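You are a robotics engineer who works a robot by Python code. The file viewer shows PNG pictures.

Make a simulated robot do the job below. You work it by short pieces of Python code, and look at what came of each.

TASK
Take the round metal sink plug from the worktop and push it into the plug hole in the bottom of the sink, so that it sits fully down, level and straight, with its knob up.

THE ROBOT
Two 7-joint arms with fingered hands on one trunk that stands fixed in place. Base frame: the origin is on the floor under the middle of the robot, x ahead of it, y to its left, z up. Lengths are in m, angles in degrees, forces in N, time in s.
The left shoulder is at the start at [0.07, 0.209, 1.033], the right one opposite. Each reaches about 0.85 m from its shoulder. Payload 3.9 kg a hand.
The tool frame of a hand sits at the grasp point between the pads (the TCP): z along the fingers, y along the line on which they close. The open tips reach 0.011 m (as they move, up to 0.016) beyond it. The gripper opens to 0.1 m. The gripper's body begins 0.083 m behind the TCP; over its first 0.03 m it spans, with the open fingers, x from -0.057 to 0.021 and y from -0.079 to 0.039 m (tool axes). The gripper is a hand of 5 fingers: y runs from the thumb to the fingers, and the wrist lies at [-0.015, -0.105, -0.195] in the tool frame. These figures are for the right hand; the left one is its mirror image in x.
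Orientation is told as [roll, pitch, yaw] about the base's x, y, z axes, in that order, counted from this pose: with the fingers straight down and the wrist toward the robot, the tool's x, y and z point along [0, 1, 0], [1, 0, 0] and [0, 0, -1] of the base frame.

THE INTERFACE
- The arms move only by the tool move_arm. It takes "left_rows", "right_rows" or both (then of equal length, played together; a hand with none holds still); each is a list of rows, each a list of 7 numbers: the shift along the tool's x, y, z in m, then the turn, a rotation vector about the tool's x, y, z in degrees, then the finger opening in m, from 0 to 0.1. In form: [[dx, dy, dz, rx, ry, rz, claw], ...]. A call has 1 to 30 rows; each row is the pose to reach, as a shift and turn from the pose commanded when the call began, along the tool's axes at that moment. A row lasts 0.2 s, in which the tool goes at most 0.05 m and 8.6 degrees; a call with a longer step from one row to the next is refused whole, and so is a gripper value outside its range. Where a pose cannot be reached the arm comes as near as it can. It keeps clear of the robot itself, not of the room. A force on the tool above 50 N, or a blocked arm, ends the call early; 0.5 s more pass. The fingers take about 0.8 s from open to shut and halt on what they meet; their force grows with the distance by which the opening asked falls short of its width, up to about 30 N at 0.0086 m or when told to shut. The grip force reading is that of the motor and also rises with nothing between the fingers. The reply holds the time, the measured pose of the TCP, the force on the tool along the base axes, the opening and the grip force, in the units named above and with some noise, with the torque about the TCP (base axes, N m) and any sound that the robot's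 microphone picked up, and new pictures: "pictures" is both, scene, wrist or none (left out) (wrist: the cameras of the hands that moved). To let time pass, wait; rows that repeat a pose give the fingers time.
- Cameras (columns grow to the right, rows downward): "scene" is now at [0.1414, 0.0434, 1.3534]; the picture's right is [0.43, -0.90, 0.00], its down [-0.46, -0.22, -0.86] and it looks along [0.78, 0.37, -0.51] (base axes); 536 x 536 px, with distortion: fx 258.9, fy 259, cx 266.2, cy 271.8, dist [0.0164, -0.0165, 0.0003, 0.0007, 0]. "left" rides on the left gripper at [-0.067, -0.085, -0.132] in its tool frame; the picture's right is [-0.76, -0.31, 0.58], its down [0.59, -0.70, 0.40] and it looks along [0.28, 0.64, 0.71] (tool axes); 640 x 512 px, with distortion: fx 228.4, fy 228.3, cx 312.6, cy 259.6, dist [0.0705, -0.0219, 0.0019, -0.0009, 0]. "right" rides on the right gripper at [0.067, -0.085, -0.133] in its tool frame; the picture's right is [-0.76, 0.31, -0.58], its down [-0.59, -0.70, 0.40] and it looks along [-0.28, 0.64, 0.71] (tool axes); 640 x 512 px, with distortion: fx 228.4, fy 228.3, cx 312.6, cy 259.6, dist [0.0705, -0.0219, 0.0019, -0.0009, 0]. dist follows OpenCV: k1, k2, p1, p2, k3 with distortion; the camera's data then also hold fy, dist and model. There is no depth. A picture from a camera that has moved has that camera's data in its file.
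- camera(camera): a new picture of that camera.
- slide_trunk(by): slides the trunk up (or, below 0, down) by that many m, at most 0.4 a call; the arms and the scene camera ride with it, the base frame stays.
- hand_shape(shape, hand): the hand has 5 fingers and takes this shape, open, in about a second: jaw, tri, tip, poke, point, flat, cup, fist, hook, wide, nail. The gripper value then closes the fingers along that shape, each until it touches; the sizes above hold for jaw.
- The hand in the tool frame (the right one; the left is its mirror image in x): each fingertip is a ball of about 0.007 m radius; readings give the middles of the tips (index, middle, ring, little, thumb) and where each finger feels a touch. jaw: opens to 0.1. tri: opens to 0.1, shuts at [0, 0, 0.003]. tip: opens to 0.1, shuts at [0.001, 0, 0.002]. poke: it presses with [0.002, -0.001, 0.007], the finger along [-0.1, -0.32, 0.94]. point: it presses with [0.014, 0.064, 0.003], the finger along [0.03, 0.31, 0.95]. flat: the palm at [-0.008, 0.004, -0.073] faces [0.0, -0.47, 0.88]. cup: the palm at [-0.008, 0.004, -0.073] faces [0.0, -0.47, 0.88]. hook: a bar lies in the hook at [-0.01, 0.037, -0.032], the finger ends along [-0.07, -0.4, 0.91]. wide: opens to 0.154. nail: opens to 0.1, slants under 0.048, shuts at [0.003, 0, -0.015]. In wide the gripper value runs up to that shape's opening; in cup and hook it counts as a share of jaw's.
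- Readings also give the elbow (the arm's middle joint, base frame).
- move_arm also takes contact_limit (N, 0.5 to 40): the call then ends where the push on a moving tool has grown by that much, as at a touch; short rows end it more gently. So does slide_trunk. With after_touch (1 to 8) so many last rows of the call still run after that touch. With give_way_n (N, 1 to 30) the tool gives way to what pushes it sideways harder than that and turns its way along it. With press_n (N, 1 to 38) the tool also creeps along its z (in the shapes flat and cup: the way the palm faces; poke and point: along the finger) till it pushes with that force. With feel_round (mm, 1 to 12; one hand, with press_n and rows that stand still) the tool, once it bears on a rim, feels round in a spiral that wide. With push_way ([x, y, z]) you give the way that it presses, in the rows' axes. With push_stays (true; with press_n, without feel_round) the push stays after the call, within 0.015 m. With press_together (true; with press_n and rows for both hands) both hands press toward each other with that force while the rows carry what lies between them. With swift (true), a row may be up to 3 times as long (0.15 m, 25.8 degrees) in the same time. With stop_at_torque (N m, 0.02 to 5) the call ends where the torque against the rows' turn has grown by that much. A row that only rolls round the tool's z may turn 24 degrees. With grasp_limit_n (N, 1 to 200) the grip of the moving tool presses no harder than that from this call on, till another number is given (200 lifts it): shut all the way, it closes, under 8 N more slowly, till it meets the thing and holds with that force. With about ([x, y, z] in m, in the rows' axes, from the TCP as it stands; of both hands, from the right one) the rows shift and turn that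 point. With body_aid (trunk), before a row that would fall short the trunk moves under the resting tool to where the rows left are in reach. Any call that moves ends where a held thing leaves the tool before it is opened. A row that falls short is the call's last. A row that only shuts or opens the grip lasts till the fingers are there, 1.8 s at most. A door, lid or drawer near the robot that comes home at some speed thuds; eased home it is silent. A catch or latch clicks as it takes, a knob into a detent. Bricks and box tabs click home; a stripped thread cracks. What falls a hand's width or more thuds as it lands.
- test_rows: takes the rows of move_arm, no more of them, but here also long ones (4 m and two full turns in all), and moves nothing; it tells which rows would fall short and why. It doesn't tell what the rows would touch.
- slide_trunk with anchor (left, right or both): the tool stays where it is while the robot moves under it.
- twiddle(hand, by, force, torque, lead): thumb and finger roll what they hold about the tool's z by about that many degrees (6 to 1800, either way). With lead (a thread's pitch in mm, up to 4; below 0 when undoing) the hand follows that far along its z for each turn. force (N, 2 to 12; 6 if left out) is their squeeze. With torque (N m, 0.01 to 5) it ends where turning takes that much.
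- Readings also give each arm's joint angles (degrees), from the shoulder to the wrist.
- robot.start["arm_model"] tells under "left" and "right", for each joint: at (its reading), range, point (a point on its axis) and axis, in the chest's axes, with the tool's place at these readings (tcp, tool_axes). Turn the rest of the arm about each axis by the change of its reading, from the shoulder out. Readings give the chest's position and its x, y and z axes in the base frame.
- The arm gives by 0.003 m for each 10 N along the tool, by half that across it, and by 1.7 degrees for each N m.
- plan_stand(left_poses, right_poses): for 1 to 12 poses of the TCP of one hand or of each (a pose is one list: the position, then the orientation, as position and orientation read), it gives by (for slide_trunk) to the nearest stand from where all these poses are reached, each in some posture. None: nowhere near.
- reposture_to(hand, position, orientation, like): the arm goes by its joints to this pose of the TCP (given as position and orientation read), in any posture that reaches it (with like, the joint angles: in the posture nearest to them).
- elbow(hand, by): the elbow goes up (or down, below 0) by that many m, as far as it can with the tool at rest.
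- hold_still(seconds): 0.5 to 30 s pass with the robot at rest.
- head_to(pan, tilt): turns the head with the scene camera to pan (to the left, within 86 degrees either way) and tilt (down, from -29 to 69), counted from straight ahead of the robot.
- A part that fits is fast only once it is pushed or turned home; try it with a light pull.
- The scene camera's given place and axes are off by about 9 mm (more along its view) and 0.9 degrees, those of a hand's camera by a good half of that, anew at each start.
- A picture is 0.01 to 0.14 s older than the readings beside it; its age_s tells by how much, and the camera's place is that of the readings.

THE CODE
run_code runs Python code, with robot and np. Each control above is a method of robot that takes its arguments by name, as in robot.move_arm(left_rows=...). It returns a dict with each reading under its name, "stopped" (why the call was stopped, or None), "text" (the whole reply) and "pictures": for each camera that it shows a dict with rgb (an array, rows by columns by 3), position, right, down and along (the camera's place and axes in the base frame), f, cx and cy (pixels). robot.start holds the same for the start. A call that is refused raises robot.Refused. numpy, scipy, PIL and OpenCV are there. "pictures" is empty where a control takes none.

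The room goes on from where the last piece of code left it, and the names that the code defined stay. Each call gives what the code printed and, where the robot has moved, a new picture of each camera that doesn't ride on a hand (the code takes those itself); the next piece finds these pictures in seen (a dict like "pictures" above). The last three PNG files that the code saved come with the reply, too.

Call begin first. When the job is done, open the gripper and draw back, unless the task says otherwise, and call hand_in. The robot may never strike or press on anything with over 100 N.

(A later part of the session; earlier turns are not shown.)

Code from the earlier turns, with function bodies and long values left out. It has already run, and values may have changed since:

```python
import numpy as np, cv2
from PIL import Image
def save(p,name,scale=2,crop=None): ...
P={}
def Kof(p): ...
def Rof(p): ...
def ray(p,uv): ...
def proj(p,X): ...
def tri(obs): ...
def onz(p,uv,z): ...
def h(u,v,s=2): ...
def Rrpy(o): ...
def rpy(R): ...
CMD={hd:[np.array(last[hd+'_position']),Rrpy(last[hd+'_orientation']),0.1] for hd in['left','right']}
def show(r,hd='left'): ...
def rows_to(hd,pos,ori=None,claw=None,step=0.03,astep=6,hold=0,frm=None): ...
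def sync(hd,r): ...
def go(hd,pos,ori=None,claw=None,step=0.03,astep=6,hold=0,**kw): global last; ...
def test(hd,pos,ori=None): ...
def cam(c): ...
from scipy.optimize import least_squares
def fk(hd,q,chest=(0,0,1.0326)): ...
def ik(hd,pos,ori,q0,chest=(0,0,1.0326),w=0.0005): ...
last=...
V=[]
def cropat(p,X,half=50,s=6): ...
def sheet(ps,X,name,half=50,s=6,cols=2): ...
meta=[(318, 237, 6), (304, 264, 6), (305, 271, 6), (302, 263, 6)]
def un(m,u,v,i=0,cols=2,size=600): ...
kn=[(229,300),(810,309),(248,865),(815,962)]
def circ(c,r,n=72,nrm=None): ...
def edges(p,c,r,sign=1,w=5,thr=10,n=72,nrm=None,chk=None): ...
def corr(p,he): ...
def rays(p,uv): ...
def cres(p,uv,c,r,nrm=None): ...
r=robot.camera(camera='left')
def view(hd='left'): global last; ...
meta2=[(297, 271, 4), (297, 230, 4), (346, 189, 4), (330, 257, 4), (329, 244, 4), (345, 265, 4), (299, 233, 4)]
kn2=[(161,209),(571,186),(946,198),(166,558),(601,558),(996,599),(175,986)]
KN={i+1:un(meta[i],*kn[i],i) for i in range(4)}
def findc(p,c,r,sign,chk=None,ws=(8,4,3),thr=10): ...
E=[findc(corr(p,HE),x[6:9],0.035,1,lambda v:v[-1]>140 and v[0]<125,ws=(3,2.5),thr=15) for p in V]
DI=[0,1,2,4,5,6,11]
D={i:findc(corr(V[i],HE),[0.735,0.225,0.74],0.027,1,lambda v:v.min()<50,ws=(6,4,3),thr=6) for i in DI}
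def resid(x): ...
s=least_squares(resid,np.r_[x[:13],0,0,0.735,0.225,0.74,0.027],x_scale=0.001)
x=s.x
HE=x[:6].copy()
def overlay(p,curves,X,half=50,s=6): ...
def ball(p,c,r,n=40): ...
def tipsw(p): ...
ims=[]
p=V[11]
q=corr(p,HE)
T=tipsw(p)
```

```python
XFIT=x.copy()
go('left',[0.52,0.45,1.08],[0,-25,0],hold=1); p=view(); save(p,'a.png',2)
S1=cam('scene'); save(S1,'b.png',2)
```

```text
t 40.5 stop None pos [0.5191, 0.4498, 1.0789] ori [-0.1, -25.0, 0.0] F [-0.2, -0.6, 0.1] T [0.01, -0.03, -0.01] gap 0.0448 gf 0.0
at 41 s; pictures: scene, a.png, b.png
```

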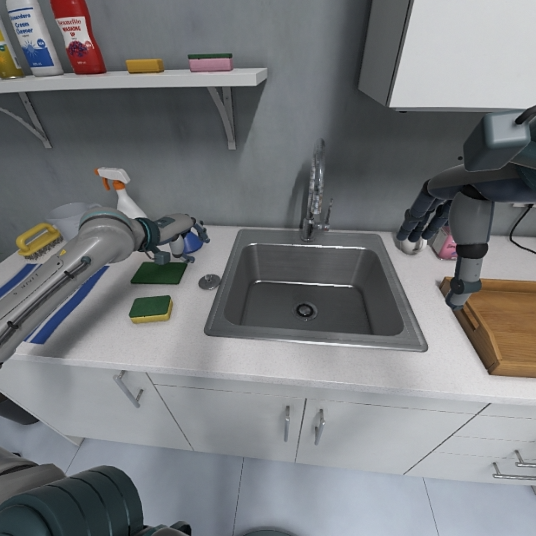

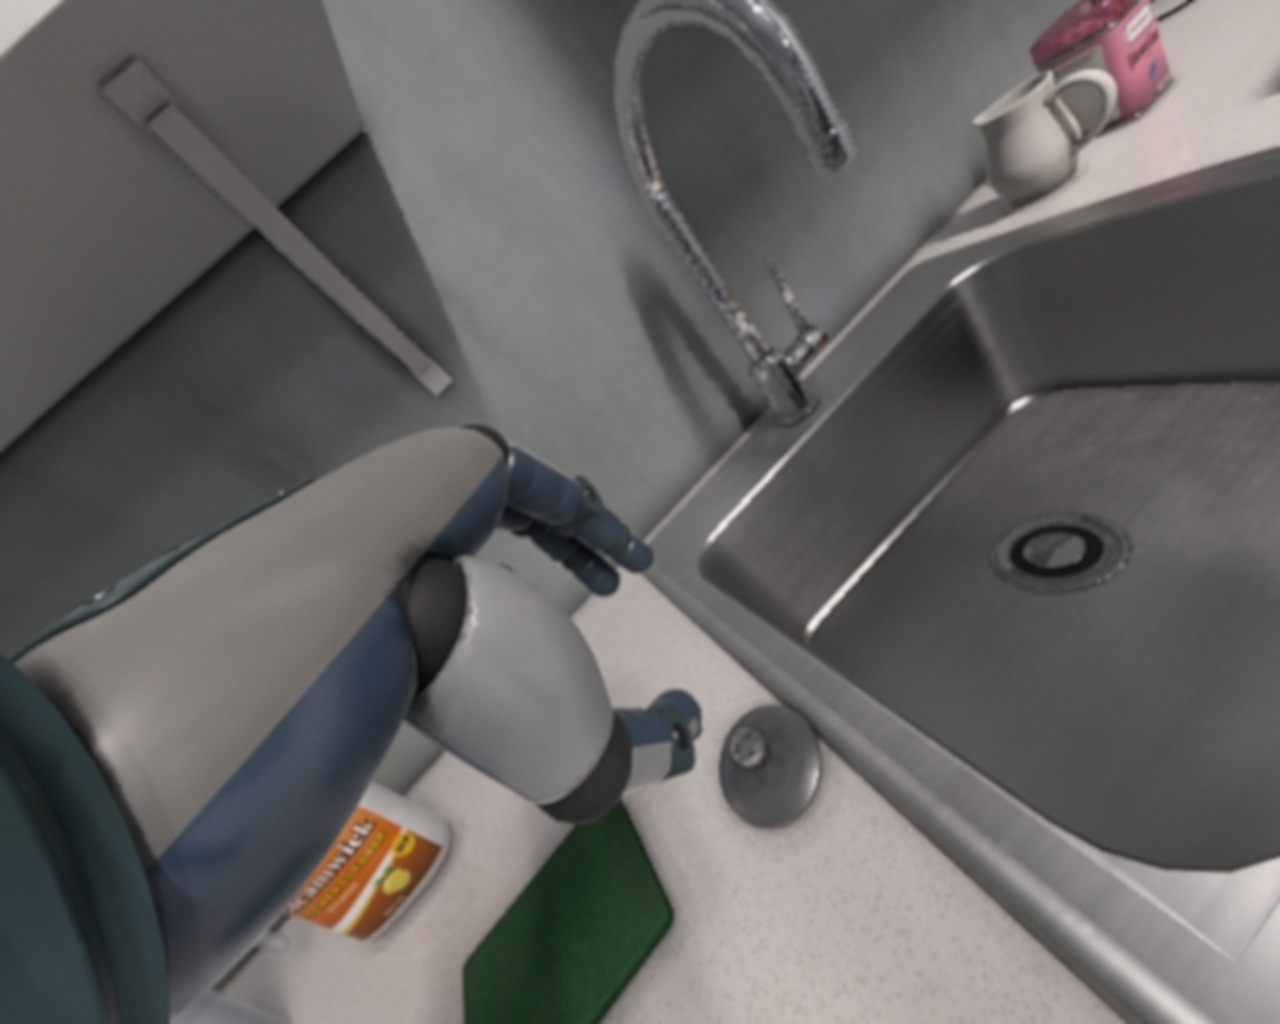

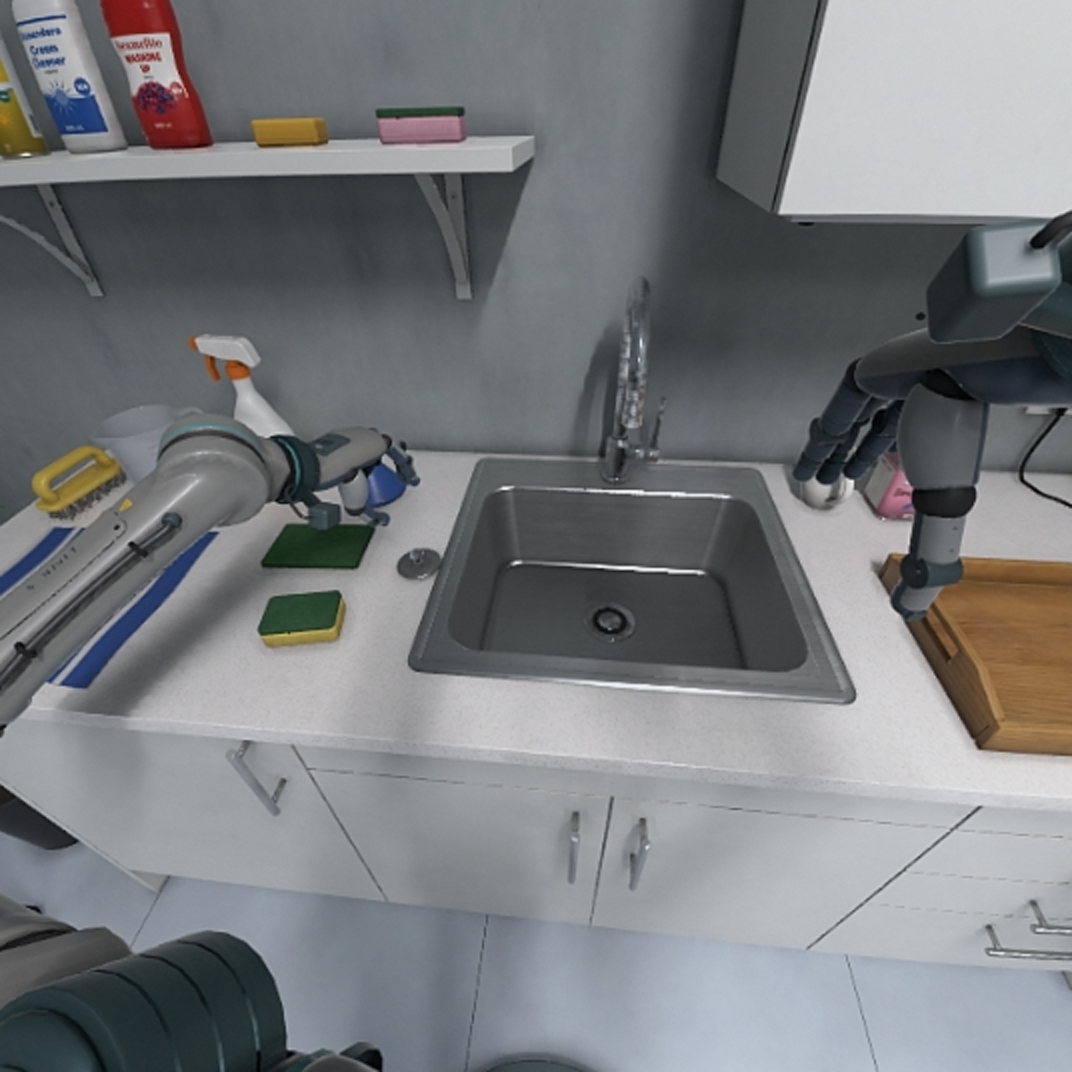

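```python
q=corr(V[-1],HE)
print('spout',tri([(q,h(836,160)),(P['scene'],(306.2,225.8)),(P['right'],(345,119))]))
DR=XFIT[15:18].copy()
for n,uv in dict(FL=(409,668),FR=(857,702),BL=(478,457),BR=(762,469),inFmidL=(480,655),inFmidR=(780,671),inL1=(449,620),inL2=(482,505),inR=(806,640),inBL=(505,487),inBR=(730,496)).items():
    print(n,onz(S1,h(*uv),0.912))
a=onz(S1,h(409,668),0.912);b=onz(S1,h(857,702),0.912);d=(b-a);print(np.degrees(np.arctan2(d[1],d[0]))+90)
ang=np.arctan2(d[1],d[0])+np.pi/2;U=np.array([np.cos(ang),np.sin(ang),0]);W=np.array([-np.sin(ang),np.cos(ang),0])
for n,uv in dict(inFmidL=(480,655),inFmidR=(780,671),inL1=(449,620),inL2=(482,505),inR=(806,640),inBL=(505,487),inBR=(730,496)).items():
    X=onz(S1,h(*uv),0.912)-DR;print(n,(X@U).round(3),(X@W).round(3))
qq=np.array(last['left_joint angles']);ch=np.array(last['chest position']);print(ch)
for yaw in [-10,0,15,23]:
    q1,e=ik('left',DR+[0,0,0.025],[0,0,yaw],qq,ch);p_,R_,pts=fk('left',q1,ch)
    print(yaw,q1.round(0),e);print(np.c_[(pts-DR)@U,(pts-DR)@W,pts[:,2]][3:].round(3))
```

```text
spout (array([0.7599, 0.2289, 1.1171]), [0.0065, 0.0081, 0.0038])
FL [0.4079 0.3629 0.912 ]
FR [ 0.6139 -0.1246  0.912 ]
BL [0.8754 0.562  0.912 ]
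BR [1.0915 0.0586 0.912 ]
inFmidL [0.4656 0.2964 0.912 ]
inFmidR [ 0.6176 -0.0399  0.912 ]
inL1 [0.4954 0.3648 0.912 ]
inL2 [0.7411 0.4677 0.912 ]
inR [ 0.6843 -0.0623  0.912 ]
inBL [0.8085 0.4608 0.912 ]
inBR [0.971  0.0932 0.912 ]
22.904212427684698
inFmidL -0.23 0.169
inFmidR -0.221 -0.2
inL1 -0.176 0.22
inL2 0.091 0.219
inR -0.168 -0.247
inBL 0.15 0.187
inBR 0.157 -0.215
[-0.0007  0.0001  1.1338]
-10 [ 88.  26.  55.  46. -62. -31.  16.] 2.4557448667224195e-06
[[-0.341  0.234  1.106]
 [-0.243  0.194  1.069]
 [-0.08   0.07   0.967]
 [-0.052  0.052  0.923]]
0 [ 88.  26.  57.  49. -81. -35.  43.] 8.110614052643308e-07
[[-0.341  0.235  1.107]
 [-0.246  0.189  1.069]
 [-0.091  0.055  0.967]
 [-0.061  0.042  0.923]]
15 [ 88.  24.  56.  50. -92. -43.  71.] 1.2775302116185855e-06
[[-0.341  0.222  1.109]
 [-0.249  0.171  1.07 ]
 [-0.102  0.029  0.967]
 [-0.069  0.025  0.923]]
23 [ 88.  21.  55.  48. -92. -49.  82.] 1.011867067273315e-06
[[-0.342  0.21   1.108]
 [-0.251  0.158  1.07 ]
 [-0.105  0.015  0.967]
 [-0.072  0.015  0.923]]
at 41 s; pictures: none, as the robot has not moved
```

```python
def S(u,w,z): X=DR+u*U+w*W; X[2]=z; return X
way=[(S(-0.07,0.11,1.0),[0,0,10]),(S(-0.06,0.09,0.87),[0,0,10]),(S(-0.03,0.04,0.82),[0,0,10])]
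allr=[]
for pos,ori in way: allr.append(rows_to('left',pos,ori,step=9,astep=900)[0][-1])
print(robot.test_rows(left_rows=allr)['text'])
go('left',*way[0],step=0.025,astep=4); print(last['left_joint angles'],last['left_elbow'])
```

```text
every row is in reach
left fingertips at the last pose, as now bent (base frame): [[0.729, 0.251, 0.814], [0.726, 0.268, 0.814], [0.678, 0.275, 0.859], [0.677, 0.284, 0.867], [0.668, 0.249, 0.815]]
t 43.3 stop None pos [0.6353, 0.3043, 1.001] ori [-0.3, 0.3, 9.7] F [0.5, -0.2, -0.2] T [-0.03, -0.04, -0.01] gap 0.0448 gf 0.0
[112.8, 60.9, 71.1, 93.1, -83.6, -74.5, 66.9] [0.2237, 0.4478, 1.1871]
at 43 s; pictures: scene
```

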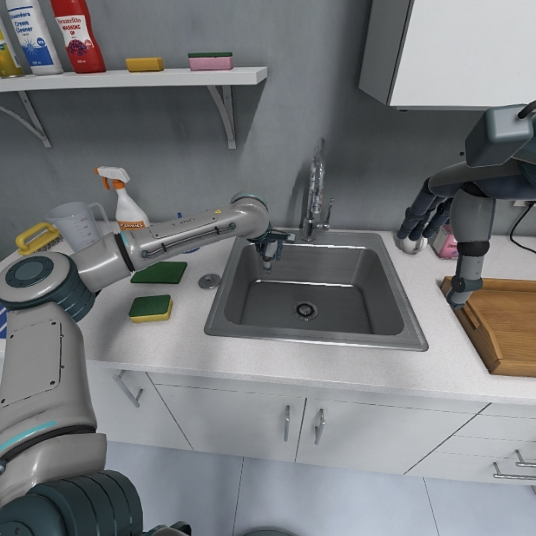

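```python
n0=len(V)
for pos,ori in [way[1],way[2],(S(-0.03,0.03,0.81),[0,0,-25]),(S(-0.01,0.04,0.805),[0,0,40]),(S(-0.05,0.0,0.805),[0,0,10]),(S(-0.02,0.02,0.80),[0,0,10])]:
    rows,_,_=rows_to('left',pos,ori); t=robot.test_rows(left_rows=rows)['text']
    if 'every row' not in t: print(t); continue
    r=go('left',pos,ori,step=0.02,astep=5,hold=1); view()
    if r['stopped']: break
print(last['left_joint angles'],last['left_elbow'])
print(n0,len(V),sheet([corr(p,HE) for p in V[n0:]],DR,'a.png',half=80,s=3,cols=3))
```

```text
t 45.4 stop None pos [0.6513, 0.2881, 0.8662] ori [-0.2, 0.2, 9.7] F [-0.1, 0.0, 0.3] T [-0.03, 0.04, 0.02] gap 0.0448 gf 0.0
t 47.4 stop None pos [0.6988, 0.2529, 0.8181] ori [-0.3, 0.2, 9.7] F [0.5, -0.1, 0.0] T [0.0, -0.07, -0.03] gap 0.0448 gf 0.2
t 49.7 stop None pos [0.7016, 0.2448, 0.8091] ori [0.0, 0.2, -25.1] F [0.0, 0.0, -0.4] T [-0.03, 0.01, -0.03] gap 0.0448 gf 0.0
t 53.7 stop None pos [0.7166, 0.2611, 0.8024] ori [-0.1, 0.3, 39.7] F [-0.7, 0.3, 0.6] T [0.0, -0.03, 0.01] gap 0.0448 gf 0.1
t 55.8 stop None pos [0.6951, 0.209, 0.804] ori [-0.1, 0.3, 9.8] F [0.6, 0.5, -0.7] T [-0.01, 0.03, -0.01] gap 0.0448 gf 0.0
t 57.1 stop None pos [0.7148, 0.2392, 0.7995] ori [-0.2, 0.4, 9.9] F [-0.3, 0.5, 0.6] T [0.02, 0.02, 0.02] gap 0.0448 gf 0.0
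[90.5, 35.8, 63.9, 66.0, -99.4, -47.8, 70.8] [0.3171, 0.3584, 1.1216]
13 19 [(316, 170, 3), (286, 202, 3), (256, 216, 3), (313, 223, 3), (244, 212, 3), (270, 214, 3)]
at 58 s; pictures: scene, a.png
```

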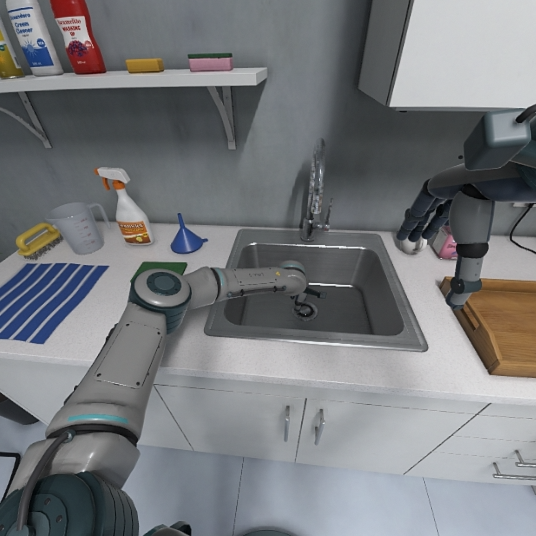

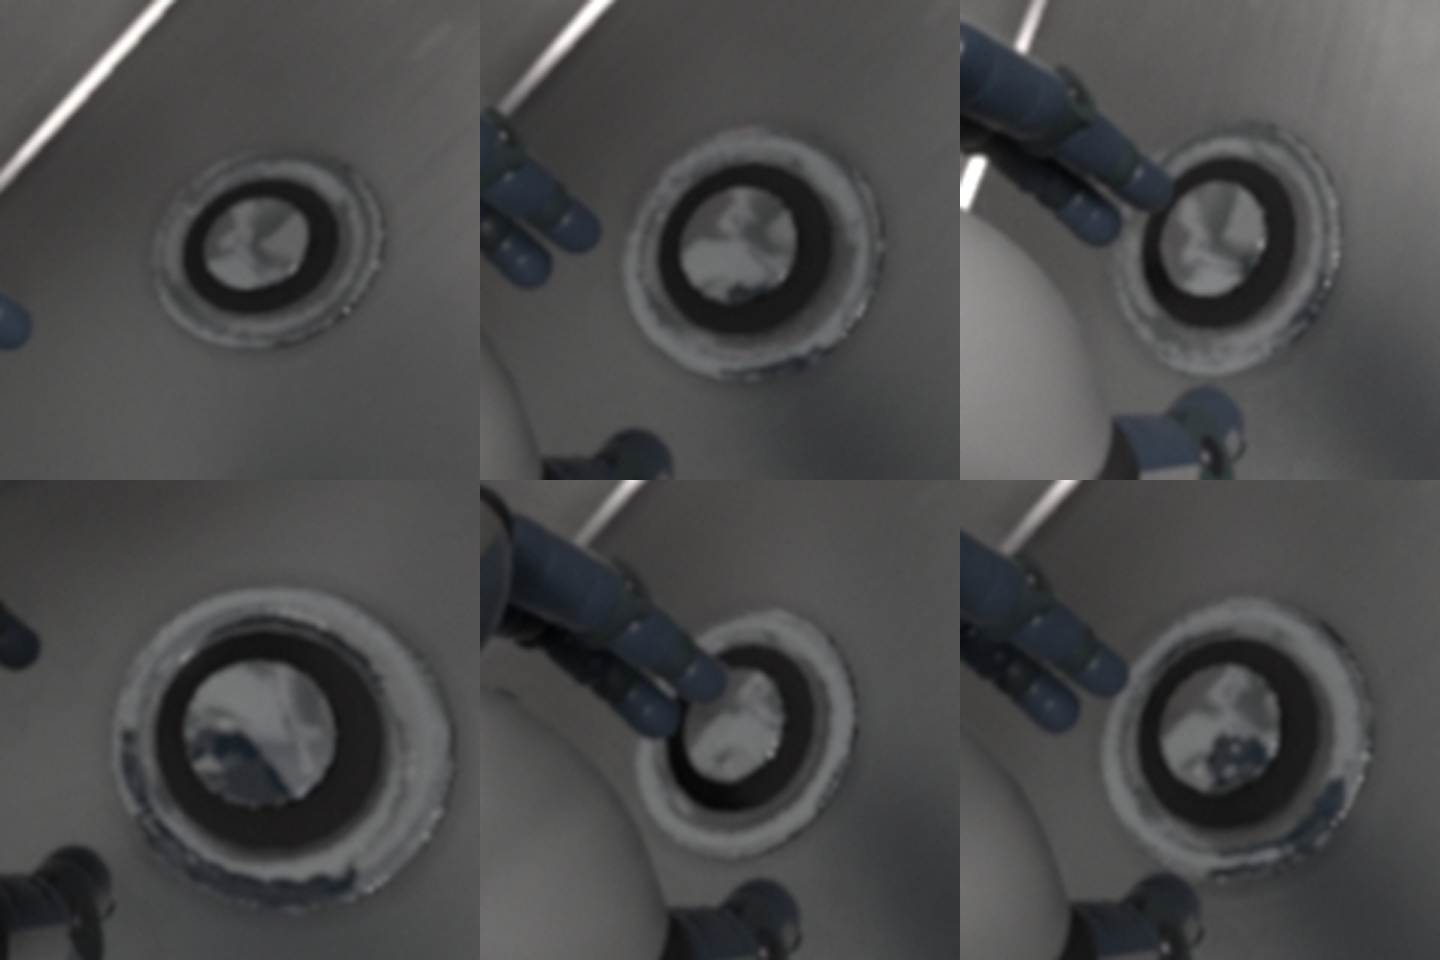

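```python
def fitcircle(idx,c,r,sign,chk=None,thr=5,ws=(5,3,2),he=None):
    he=HE if he is None else he
    y=np.r_[c,r]; Q=[corr(V[i],he) for i in idx]
    for w in ws:
        Es=[edges(q,y[:3],y[3],sign,w,thr,chk=chk) for q in Q]
        s=least_squares(lambda y:np.concatenate([cres(q,e,y[:3],y[3]) for q,e in zip(Q,Es) if len(e)])*1000,y,loss='cauchy',f_scale=0.4,x_scale=0.001); y=s.x
    print(y,[len(e) for e in Es],'med',np.median(np.abs(s.fun)).round(2))
    return y,Es
idx=[13,14,15,16,17,18,12,1,2,5]
yb,Eb=fitcircle(idx,DR,0.0296,1,lambda v:v.min()<50)
yi,Ei=fitcircle(idx,DR+[0,0,0.002],0.019,-1,lambda v:v.min()<50,thr=8)
yo,Eo=fitcircle(idx[:6],DR-[0,0,0.004],0.045,-1,None,thr=3)
ims=[]
for i in [14,15,16,18]:
    q=corr(V[i],HE)
    im=overlay(q,[(circ(yb[:3],yb[3]),(255,0,0)),(circ(yi[:3],yi[3],40),(0,255,0)),(circ(yo[:3],yo[3]),(0,255,255))],DR,65,5)
    ims.append(np.clip(im*1.6,0,255).astype(np.uint8))
Image.fromarray(np.vstack([np.hstack(ims[:2]),np.hstack(ims[2:])])).save('a.png')
```

```text
[0.747  0.2283 0.7413 0.0301] [30, 23, 25, 22, 21, 15, 54, 72, 72, 72] med 0.5
[0.7411 0.2268 0.7464 0.0204] [72, 70, 72, 70, 62, 66, 70, 26, 26, 33] med 0.3
[0.7459 0.2311 0.7336 0.0445] [60, 60, 48, 48, 50, 62] med 0.68
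at 58 s; pictures: a.png
```

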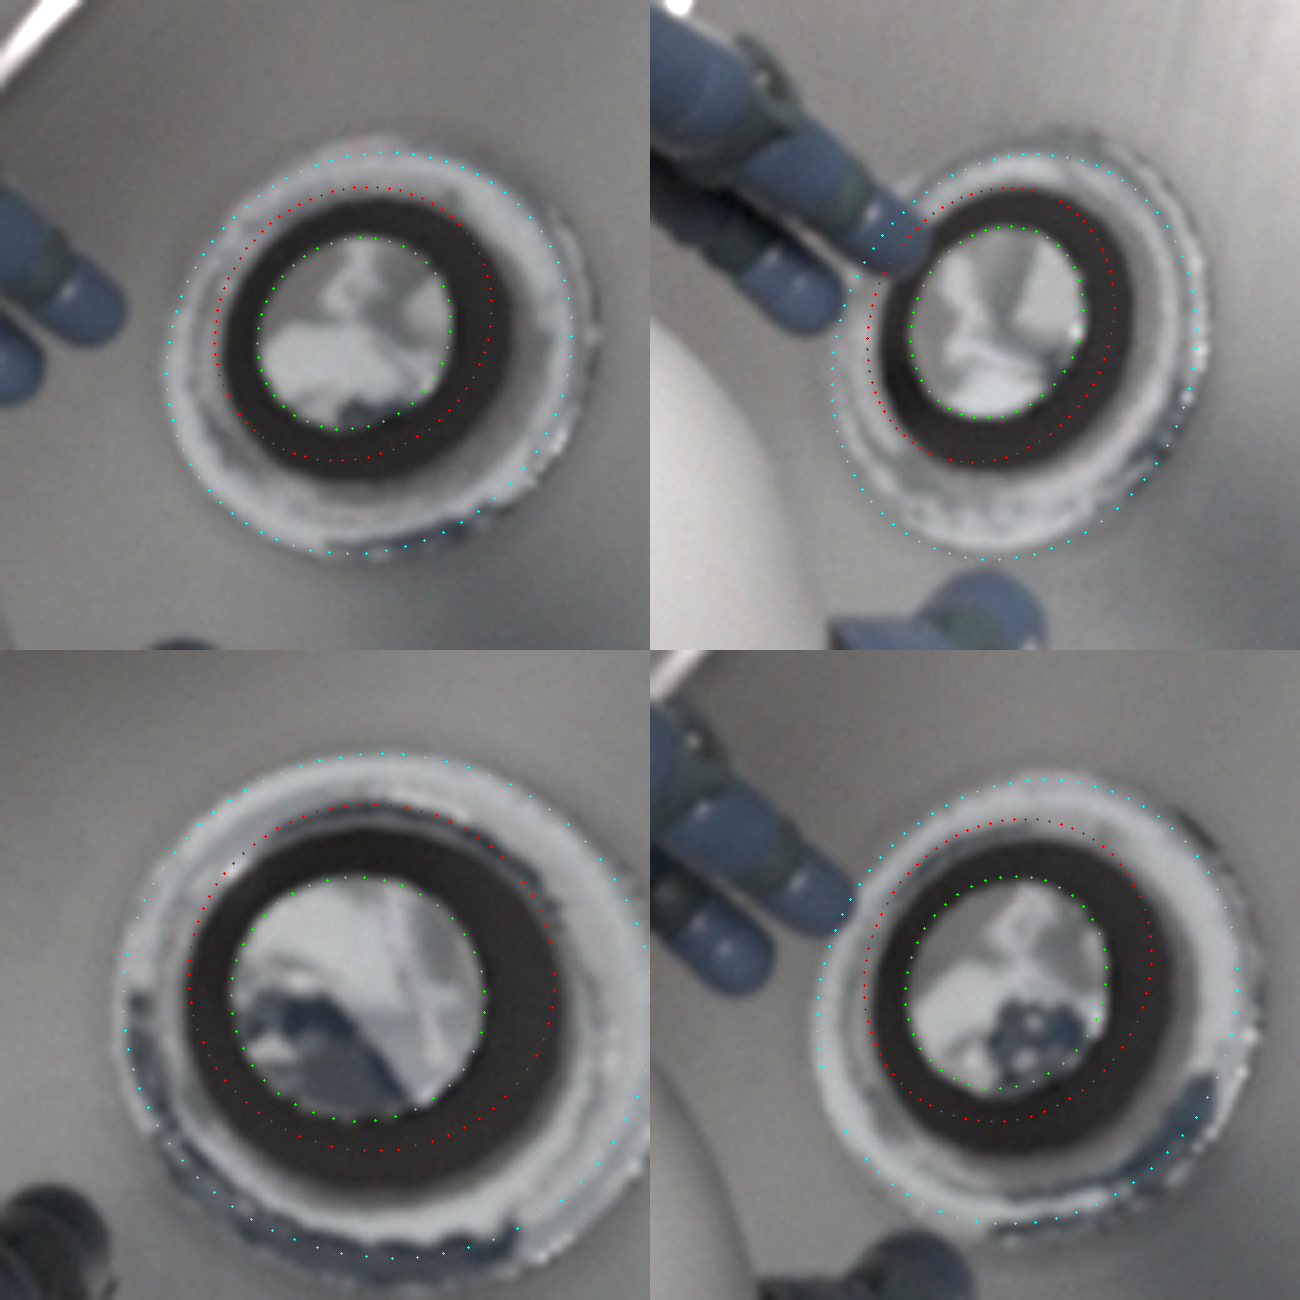

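```python
near=[13,14,15,16,17,18]
def fit2(idx,c,r,sign,chk,thr,ws=(8,5,3)):
    Q=[corr(V[i],HE) for i in idx]
    Es=[findc(q,c,r,sign,chk,ws,thr) for q in Q]
    s=least_squares(lambda y:np.concatenate([cres(q,e,y[:3],y[3]) for q,e in zip(Q,Es) if len(e)])*1000,np.r_[c,r],loss='soft_l1',f_scale=0.4,x_scale=0.001); y=s.x
    print(y,[len(e) for e in Es],'med',np.median(np.abs(s.fun)).round(2))
    for q,e in zip(Q,Es):
        if len(e):
            t=least_squares(lambda z:cres(q,e,np.r_[z[:2],y[2]],z[2])*1000,y[[0,1,3]]); print('   ',((t.x-y[[0,1,3]])*1000).round(1),np.std(t.fun).round(2))
    return y,Es
yi,Ei=fit2(near,[0.7411,0.2268,0.7464],0.0204,-1,lambda v:v.min()<50,8,ws=(3,2))
yb,Eb=fit2(near,[0.7411,0.2268,0.742],0.03,1,lambda v:v.min()<50,5,ws=(4,3,2))
def ortho(p,c,z,half=0.06,n=480):
    g=np.linspace(-half,half,n);A,B=np.meshgrid(g,g)
    X=np.c_[c[0]-B.ravel(),c[1]-A.ravel(),np.full(n*n,z)]
    uv=proj(p,X).astype(np.float32).reshape(n,n,2)
    return cv2.remap(p['rgb'],uv[...,0],uv[...,1],cv2.INTER_CUBIC)
ims=[]
for i in near:
    q=corr(V[i],HE);im=np.clip(ortho(q,yb,yb[2])*1.6,0,255).astype(np.uint8).copy()
    for rr in (0.03,0.045): cv2.circle(im,(240,240),int(rr/0.06*240),(255,0,0),1)
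    d=q['position']-yb[:3]; cv2.line(im,(240,240),(int(240-d[1]*400),int(240-d[0]*400)),(255,255,0),1)
    ims.append(im)
Image.fromarray(np.vstack([np.hstack(ims[:3]),np.hstack(ims[3:])])).save('a.png')
```

```text
[0.7411 0.2268 0.7461 0.0204] [69, 70, 72, 70, 59, 72] med 0.23
    [ 0.1  0.  -0.1] 0.18
    [ 0.  -0.4  0. ] 0.25
    [0.2 0.2 0.1] 0.2
    [0.3 0.1 0. ] 0.2
    [0.  0.1 0. ] 0.22
    [-1.4 -0.1 -0.1] 0.22
[0.741  0.2266 0.7441 0.0305] [72, 72, 61, 51, 59, 70] med 0.3
    [ 0.4  0.2 -0.1] 0.21
    [-0.1 -0.4  0.1] 0.26
    [ 0.3  0.4 -0. ] 0.27
    [-0.3 -0.1  0.3] 0.31
    [ 0.1 -0.1 -0.1] 0.25
    [-1.8 -0.2 -0.1] 0.27
at 58 s; pictures: a.png
```

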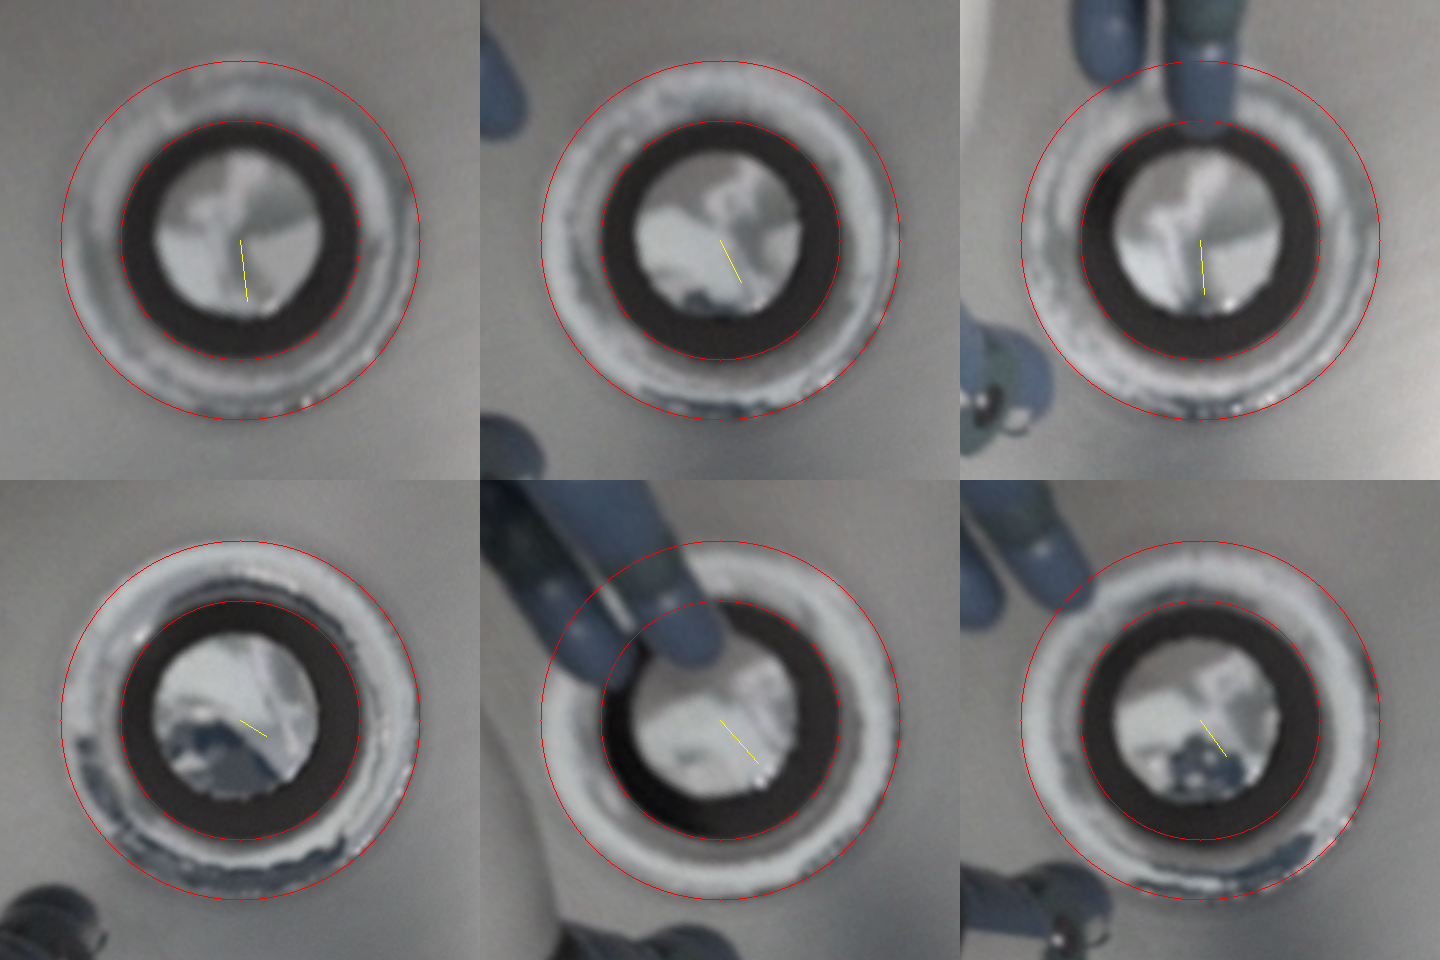

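```python
DC=np.array([0.741,0.2267,0.744])
r=robot.hand_shape(shape='poke',hand='left'); last=r; print(r['left_fingertips'],r['left_finger_gap'])
def pos_of(r,hd='left'): return np.array(r[hd+'_position'])
def goto(hd,pos,ori,claw=None,tol=0.0006,n=3,**kw):
    pos=np.array(pos,float)
    for k in range(n):
        sync(hd,last)
        r=go(hd,pos,ori,claw,hold=1,**kw)
        if r['stopped'] or np.linalg.norm(pos_of(r,hd)-pos)<tol: break
    return r
def tipw(r,k=0): return pos_of(r)+Rrpy(r['left_orientation'])@np.array(r['left_fingertips'][k])
goto('left',[DC[0],DC[1]+0.062,0.775],[0,0,10],step=0.015); print(last['left_fingertips'],tipw(last))
def probe(depth=0.03,lim=2.5,st=0.0012):
    global last
    n=int(depth/st); c=CMD['left'][2]
    r=robot.move_arm(left_rows=[[0,0,st*(i+1),0,0,0,c] for i in range(n)],contact_limit=lim); last=r; sync('left',r)
    print('PROBE tip',tipw(r),'bottom',round(tipw(r)[2]-0.007,4),r['stopped'],r['left_wrist_force']); return r
r=probe(0.034); print(r['text'])
```

```text
[[-0.0011, 0.0052, 0.0008], [0.0089, -0.01, -0.0284], [0.0242, -0.0129, -0.0322], [0.0386, -0.0147, -0.0403], [-0.0104, 0.0012, -0.037]] 0.0
t 60.7 stop None pos [0.7433, 0.2898, 0.7738] ori [0.0, 0.1, 9.8] F [1.3, 0.3, -0.2] T [0.0, -0.03, 0.02] gap 0.0 gf 0.0
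t 61.2 stop None pos [0.7391, 0.2871, 0.7751] ori [0.0, 0.0, 9.9] F [-0.5, 0.1, -0.5] T [0.0, -0.03, 0.03] gap 0.0 gf 0.0
t 61.6 stop None pos [0.7424, 0.2893, 0.7759] ori [0.0, -0.1, 10.0] F [0.2, 0.2, 0.4] T [-0.02, -0.05, -0.05] gap 0.0 gf 0.1
[[-0.0032, 0.0018, -0.0003], [0.0092, -0.0125, -0.0319], [0.024, -0.0174, -0.0412], [0.0338, -0.0164, -0.0488], [-0.0073, -0.0026, -0.0391]] [0.7447 0.2865 0.7762]
PROBE tip [0.7433 0.2869 0.7488] bottom 0.7418 stopped in row 25 (left hand): the force on the tool changed by as much as was asked; the commanded pose now lies on the row's line, as far along as the tool got [-0.3, -0.5, 0.2]
t: 67.2
left_position: [0.741, 0.2897, 0.7485]
left_orientation: [0.0, 0.0, 9.9]
left_wrist_force: [-0.3, -0.5, 0.2]
left_torque: [-0.01, 0.02, 0.01]
left_finger_gap: 0.0
left_finger_force: 0.0
left_shape: poke
left_fingertips: [[-0.0032, 0.0018, -0.0003], [0.0092, -0.0125, -0.0319], [0.024, -0.0174, -0.0412], [0.0338, -0.0164, -0.0488], [-0.0073, -0.0026, -0.0391]]
left_joint angles: [80.6, 29.8, 66.9, 44.6, -91.5, -38.1, 50.8]
left_elbow: [0.3299, 0.3285, 1.0815]
right_position: [0.4309, -0.0016, 1.2548]
right_orientation: [0.0, -0.1, 28.4]
right_wrist_force: [0.1, -0.2, -0.4]
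right_torque: [-0.02, -0.02, -0.01]
right_finger_gap: 0.1001
right_finger_force: 0.0
right_shape: jaw
right_fingertips: [[0.0059, 0.0554, 0.0001], [-0.0111, 0.0562, 0.0034], [-0.0281, 0.0571, -0.0002], [-0.0434, 0.053, -0.0216], [0.0002, -0.0576, 0.0035]]
right_joint angles: [169.6, 27.7, 54.0, 101.1, -20.7, -72.6, 47.7]
right_elbow: [0.1362, -0.3196, 1.3906]
left joints allow a turn about the tool's z of: [10.0, -40.0]
trunk travel left (down, up): [-0.775, 0.065]
chest position: [0.0004, -0.0004, 1.1338]
chest axes: [[1.0, 0.0, 0.0001], [0.0, 1.0, 0.0], [-0.0001, 0.0, 1.0]]
head pan, tilt: [28.0, 39.9]
stopped in row 25 (left hand): the force on the tool changed by as much as was asked; the commanded pose now lies on the row's line, as far along as the tool got
at 67 s; pictures: scene
```

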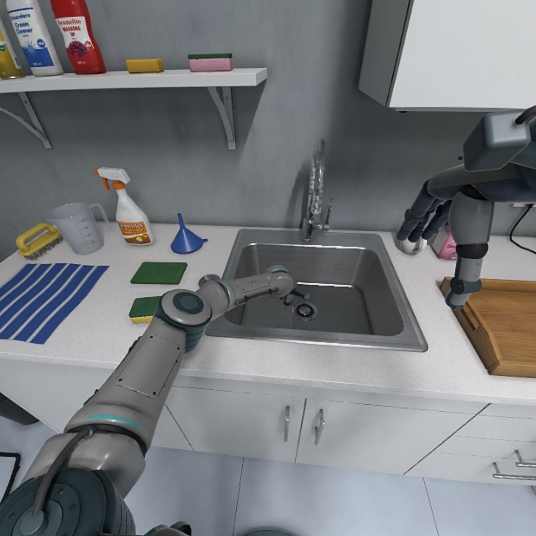

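```python
def rel(d,claw=None,n=None,hold=1,**kw):
    global last
    R=CMD['left'][1]; d=np.array(d,float); dd=R.T@d; n=n or int(max(1,np.ceil(np.linalg.norm(d)/0.012))); c=CMD['left'][2] if claw is None else claw
    rows=[[*map(float,dd*(i+1)/n),0,0,0,c] for i in range(n)]; rows+= [rows[-1]]*hold
    r=robot.move_arm(left_rows=rows,**kw); last=r; sync('left',r); CMD['left'][2]=c; return r
PR=[]
for dy in [0.041,0.034,0.025,0.0,-0.025,-0.039]:
    rel([0,0,0.766-pos_of(last)[2]])
    t=tipw(last); rel([DC[0]-t[0],DC[1]+dy-t[1],0])
    r=probe(0.034); t=tipw(r); PR.append((np.hypot(*(t-DC)[:2]),t[2]-0.007)); print('   r,z',np.round(PR[-1],4))
rel([0,0,0.03]); show(last)
```

```text
PROBE tip [0.7387 0.2664 0.7484] bottom 0.7414 stopped in row 18 (left hand): the force on the tool changed by as much as was asked; the commanded pose now lies on the row's line, as far along as the tool got [0.0, -0.6, 0.3]
   r,z [0.0397 0.7414]
PROBE tip [0.7429 0.2602 0.7489] bottom 0.7419 stopped in row 18 (left hand): the force on the tool changed by as much as was asked; the commanded pose now lies on the row's line, as far along as the tool got [0.4, -0.5, 0.6]
   r,z [0.0335 0.7419]
PROBE tip [0.7427 0.2506 0.7486] bottom 0.7416 stopped in row 17 (left hand): the force on the tool changed by as much as was asked; the commanded pose now lies on the row's line, as far along as the tool got [0.3, -0.2, 0.7]
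   r,z [0.0239 0.7416]
PROBE tip [0.7402 0.2264 0.7481] bottom 0.7411 stopped in row 18 (left hand): the force on the tool changed by as much as was asked; the commanded pose now lies on the row's line, as far along as the tool got [0.3, -0.1, 1.2]
   r,z [0.0008 0.7411]
PROBE tip [0.7387 0.1998 0.7478] bottom 0.7408 stopped in row 18 (left hand): the force on the tool changed by as much as was asked; the commanded pose now lies on the row's line, as far along as the tool got [-0.5, 0.1, 0.7]
   r,z [0.027  0.7408]
PROBE tip [0.7415 0.1891 0.7492] bottom 0.7422 stopped in row 18 (left hand): the force on the tool changed by as much as was asked; the commanded pose now lies on the row's line, as far along as the tool got [-0.8, -1.6, 0.7]
   r,z [0.0376 0.7422]
t 102.1 stop None pos [0.7356, 0.1924, 0.7765] ori [0.0, -0.1, 10.4] F [0.3, 0.2, 0.3] T [0.02, 0.01, -0.01] gap 0.0 gf 0.0
at 102 s; pictures: scene
```

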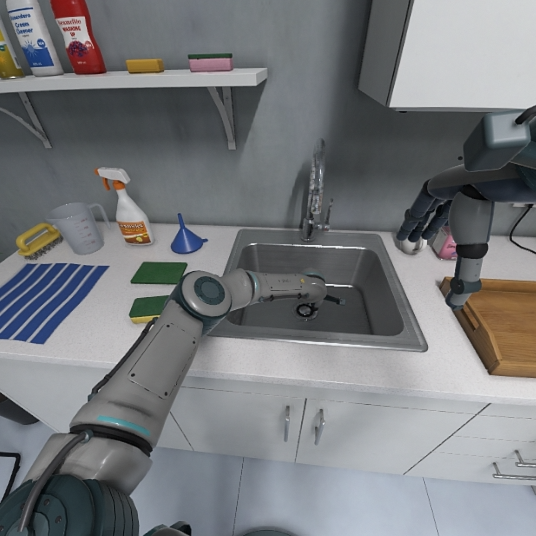

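```python
go('left',S(-0.03,0.04,0.83),[0,0,10],step=0.02)
go('left',S(-0.06,0.09,0.87),[0,0,10],step=0.02)
go('left',S(-0.08,0.12,1.0),[0,0,10],step=0.025)
r=robot.hand_shape(shape='tri',hand='left'); last=r; sync('left',r)
KNOB=np.array([0.5687,0.4825,0.934])
go('left',KNOB+[0,0,0.04],[0,0,10],claw=0.045,step=0.02,hold=3)
p=view(); show(last); print(last['left_fingertips'],last['left_joint angles'])
q=corr(p,HE);T=tipsw(p)
Image.fromarray(overlay(q,[(circ(XFIT[6:9],XFIT[9]),(255,0,0)),(circ(KNOB,0.0105,40),(0,255,0))]+[(ball(q,T[k],0.007),(255,255,0)) for k in (0,1,4)],KNOB,80,6)).save('a.png')
```

```text
t 103.5 stop None pos [0.7027, 0.2534, 0.8302] ori [0.0, -0.3, 9.9] F [-0.9, 0.8, 0.7] T [-0.01, -0.01, -0.01] gap 0.0 gf 0.1
t 104.7 stop None pos [0.6584, 0.2893, 0.8688] ori [0.0, -0.3, 9.9] F [-0.5, 0.8, 0.1] T [0.01, 0.0, 0.03] gap 0.0 gf 0.1
t 106.4 stop None pos [0.6249, 0.3096, 1.0022] ori [0.0, -0.2, 9.9] F [-0.1, 1.4, -0.2] T [-0.03, 0.01, 0.01] gap 0.0 gf 0.0
t 110.0 stop None pos [0.5693, 0.4843, 0.9745] ori [0.0, -0.2, 9.9] F [-0.2, -0.1, 0.9] T [-0.01, -0.02, 0.01] gap 0.0447 gf 0.0
t 110.5 stop None pos [0.5694, 0.4842, 0.9745] ori [0.1, -0.2, 9.9] F [-0.2, 0.6, -0.2] T [-0.01, 0.03, 0.03] gap 0.0447 gf 0.0
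[[-0.0085, 0.0294, 0.0034], [0.0091, 0.0289, 0.0028], [0.024, -0.0174, -0.0412], [0.0331, -0.0165, -0.0485], [0.0005, -0.0308, 0.0035]] [132.7, 83.2, 49.0, 92.0, -79.8, -65.7, 38.5]
at 111 s; pictures: scene, a.png
```

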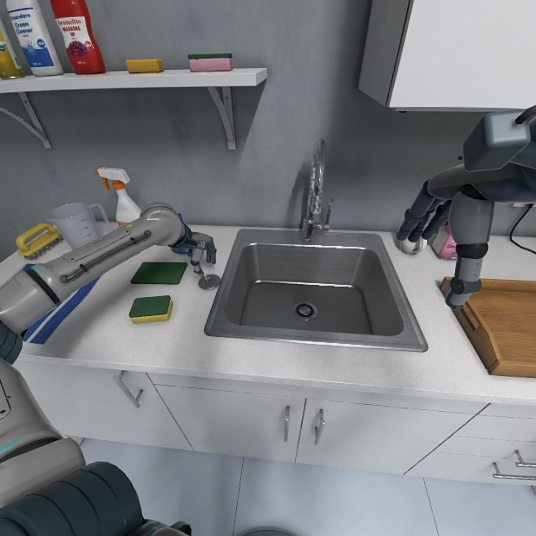

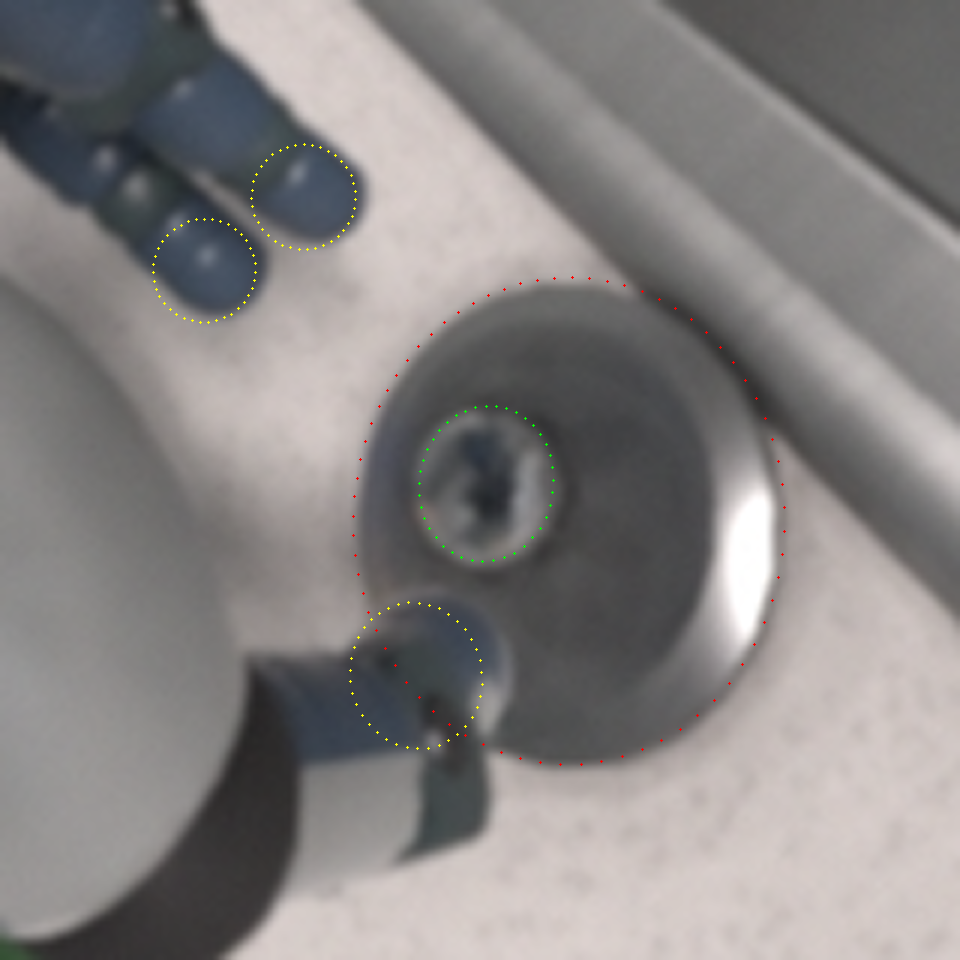

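```python
def nudge(target,gain=0.6,n=3,tol=0.0007,claw=None):
    for k in range(n):
        e=np.array(target)-pos_of(last)
        if np.linalg.norm(e)<tol: break
        rel(e*(gain if np.linalg.norm(e)<0.006 else 1),claw=claw,hold=2)
    show(last)
sync('left',last)
nudge([KNOB[0],KNOB[1],0.950],claw=0.036)
r=probe(0.028,lim=2.0,st=0.001); show(r); print(r['left_fingertips'], [k for k in r if 'touch' in k])
p=view();q=corr(p,HE);T=tipsw(p)
Image.fromarray(overlay(q,[(circ(XFIT[6:9],XFIT[9]),(255,0,0)),(circ(KNOB,0.0105,40),(0,255,0))]+[(ball(q,T[k],0.007),(255,255,0)) for k in (0,1,4)],KNOB,80,6)).save('a.png')
```

```text
t 112.0 stop None pos [0.5681, 0.4826, 0.9498] ori [-0.1, 0.4, 9.9] F [-0.4, -0.6, -0.6] T [0.01, 0.01, -0.01] gap 0.0347 gf 0.0
PROBE tip [0.5953 0.4751 0.9268] bottom 0.9198 stopped in row 22 (left hand): the force on the tool changed by as much as was asked; the commanded pose now lies on the row's line, as far along as the tool got [-0.1, 0.5, -0.3]
t 116.8 stop stopped in row 22 (left hand): the force on the tool changed by as much as was asked; the commanded pose now lies on the row's line, as far along as the tool got pos [0.569, 0.4798, 0.9312] ori [-0.1, 0.4, 9.9] F [-0.1, 0.5, -0.3] T [0.01, 0.0, 0.01] gap 0.0357 gf 0.1
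[[-0.0091, 0.0251, 0.0042], [0.0095, 0.0245, 0.0044], [0.024, -0.0174, -0.0412], [0.0331, -0.0155, -0.0497], [0.0002, -0.0259, 0.0035]] []
at 117 s; pictures: scene, a.png
```

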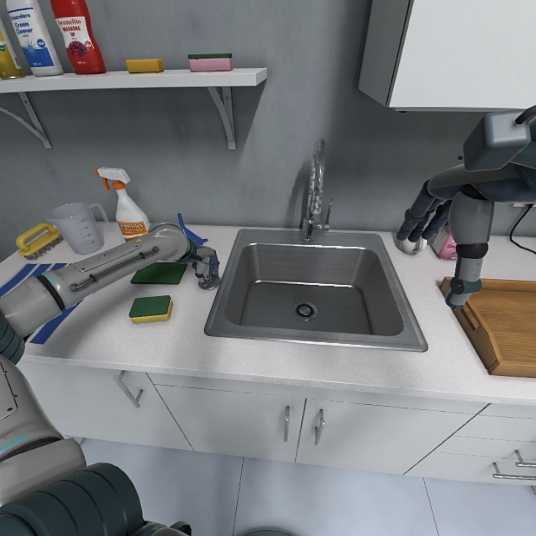

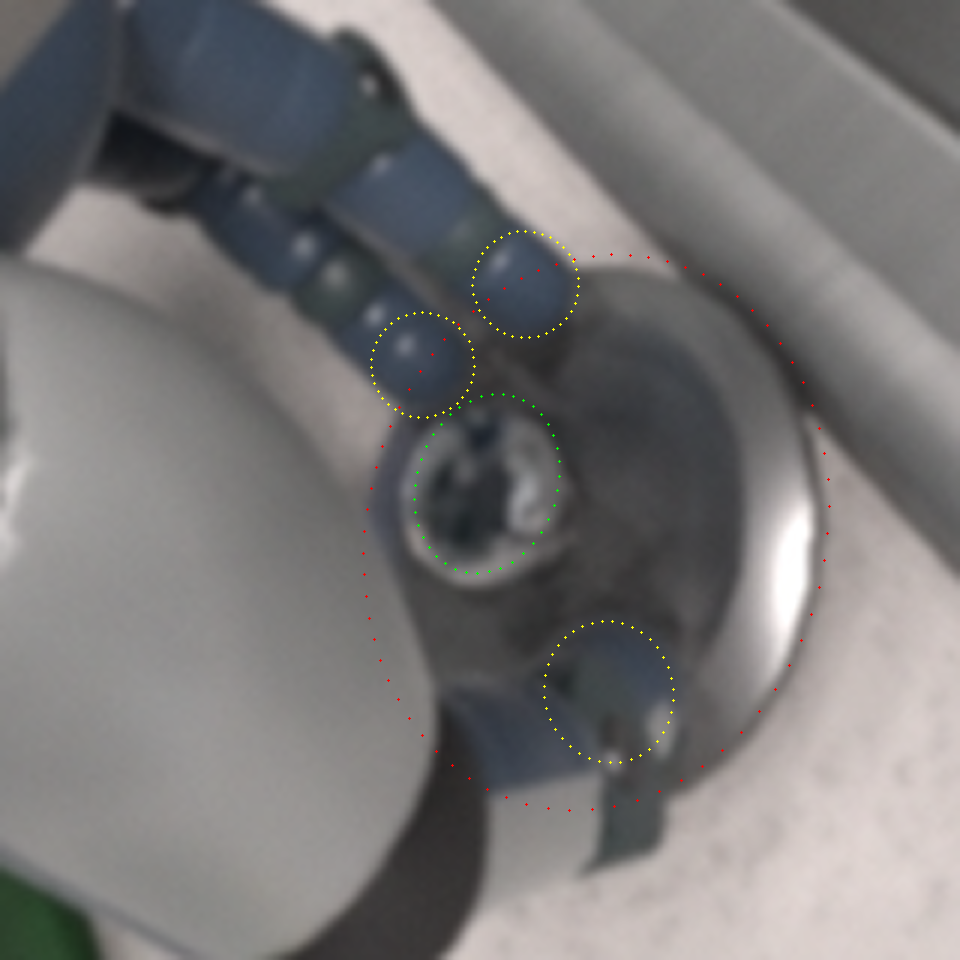

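```python
def plug_in_tool(p,guess,nr=True):
    q=corr(p,HE)
    e=findc(q,guess,0.0345,1,lambda v:v[-1]>125 and v[0]<115,ws=(5,3),thr=12)
    s=least_squares(lambda y:cres(q,e,np.r_[y[:2],guess[2]],0.0345)*1000,guess[:2],loss='soft_l1',f_scale=0.3)
    c=np.r_[s.x,guess[2]]; return c,p['tR'].T@(c-p['tp']),len(e),np.std(s.fun)
rel([0,0.002,0.0015],hold=2); p=view(); show(last)
q=corr(p,HE);T=tipsw(p)
print(plug_in_tool(p,np.array([0.569,0.483,0.915])))
im,m=cropat(q,KNOB,80,6);print(m)
Image.fromarray(overlay(q,[(circ(XFIT[6:9],XFIT[9]),(255,0,0)),(circ(KNOB,0.0105,40),(0,255,0)),(circ([p['tp'][0],p['tp'][1],0.934],0.0105,40),(0,255,255))],KNOB,80,6)).save('a.png')
```

```text
t 118.9 stop None pos [0.568, 0.4819, 0.9325] ori [-0.1, 0.3, 9.9] F [-0.7, 0.1, 0.3] T [0.02, 0.01, 0.0] gap 0.0358 gf 0.0
(array([0.5682, 0.482 , 0.915 ]), array([0.0001, 0.0003, 0.0175]), 13, np.float64(0.13969900839548174))
(237, 234, 6)
at 119 s; pictures: scene, a.png
```

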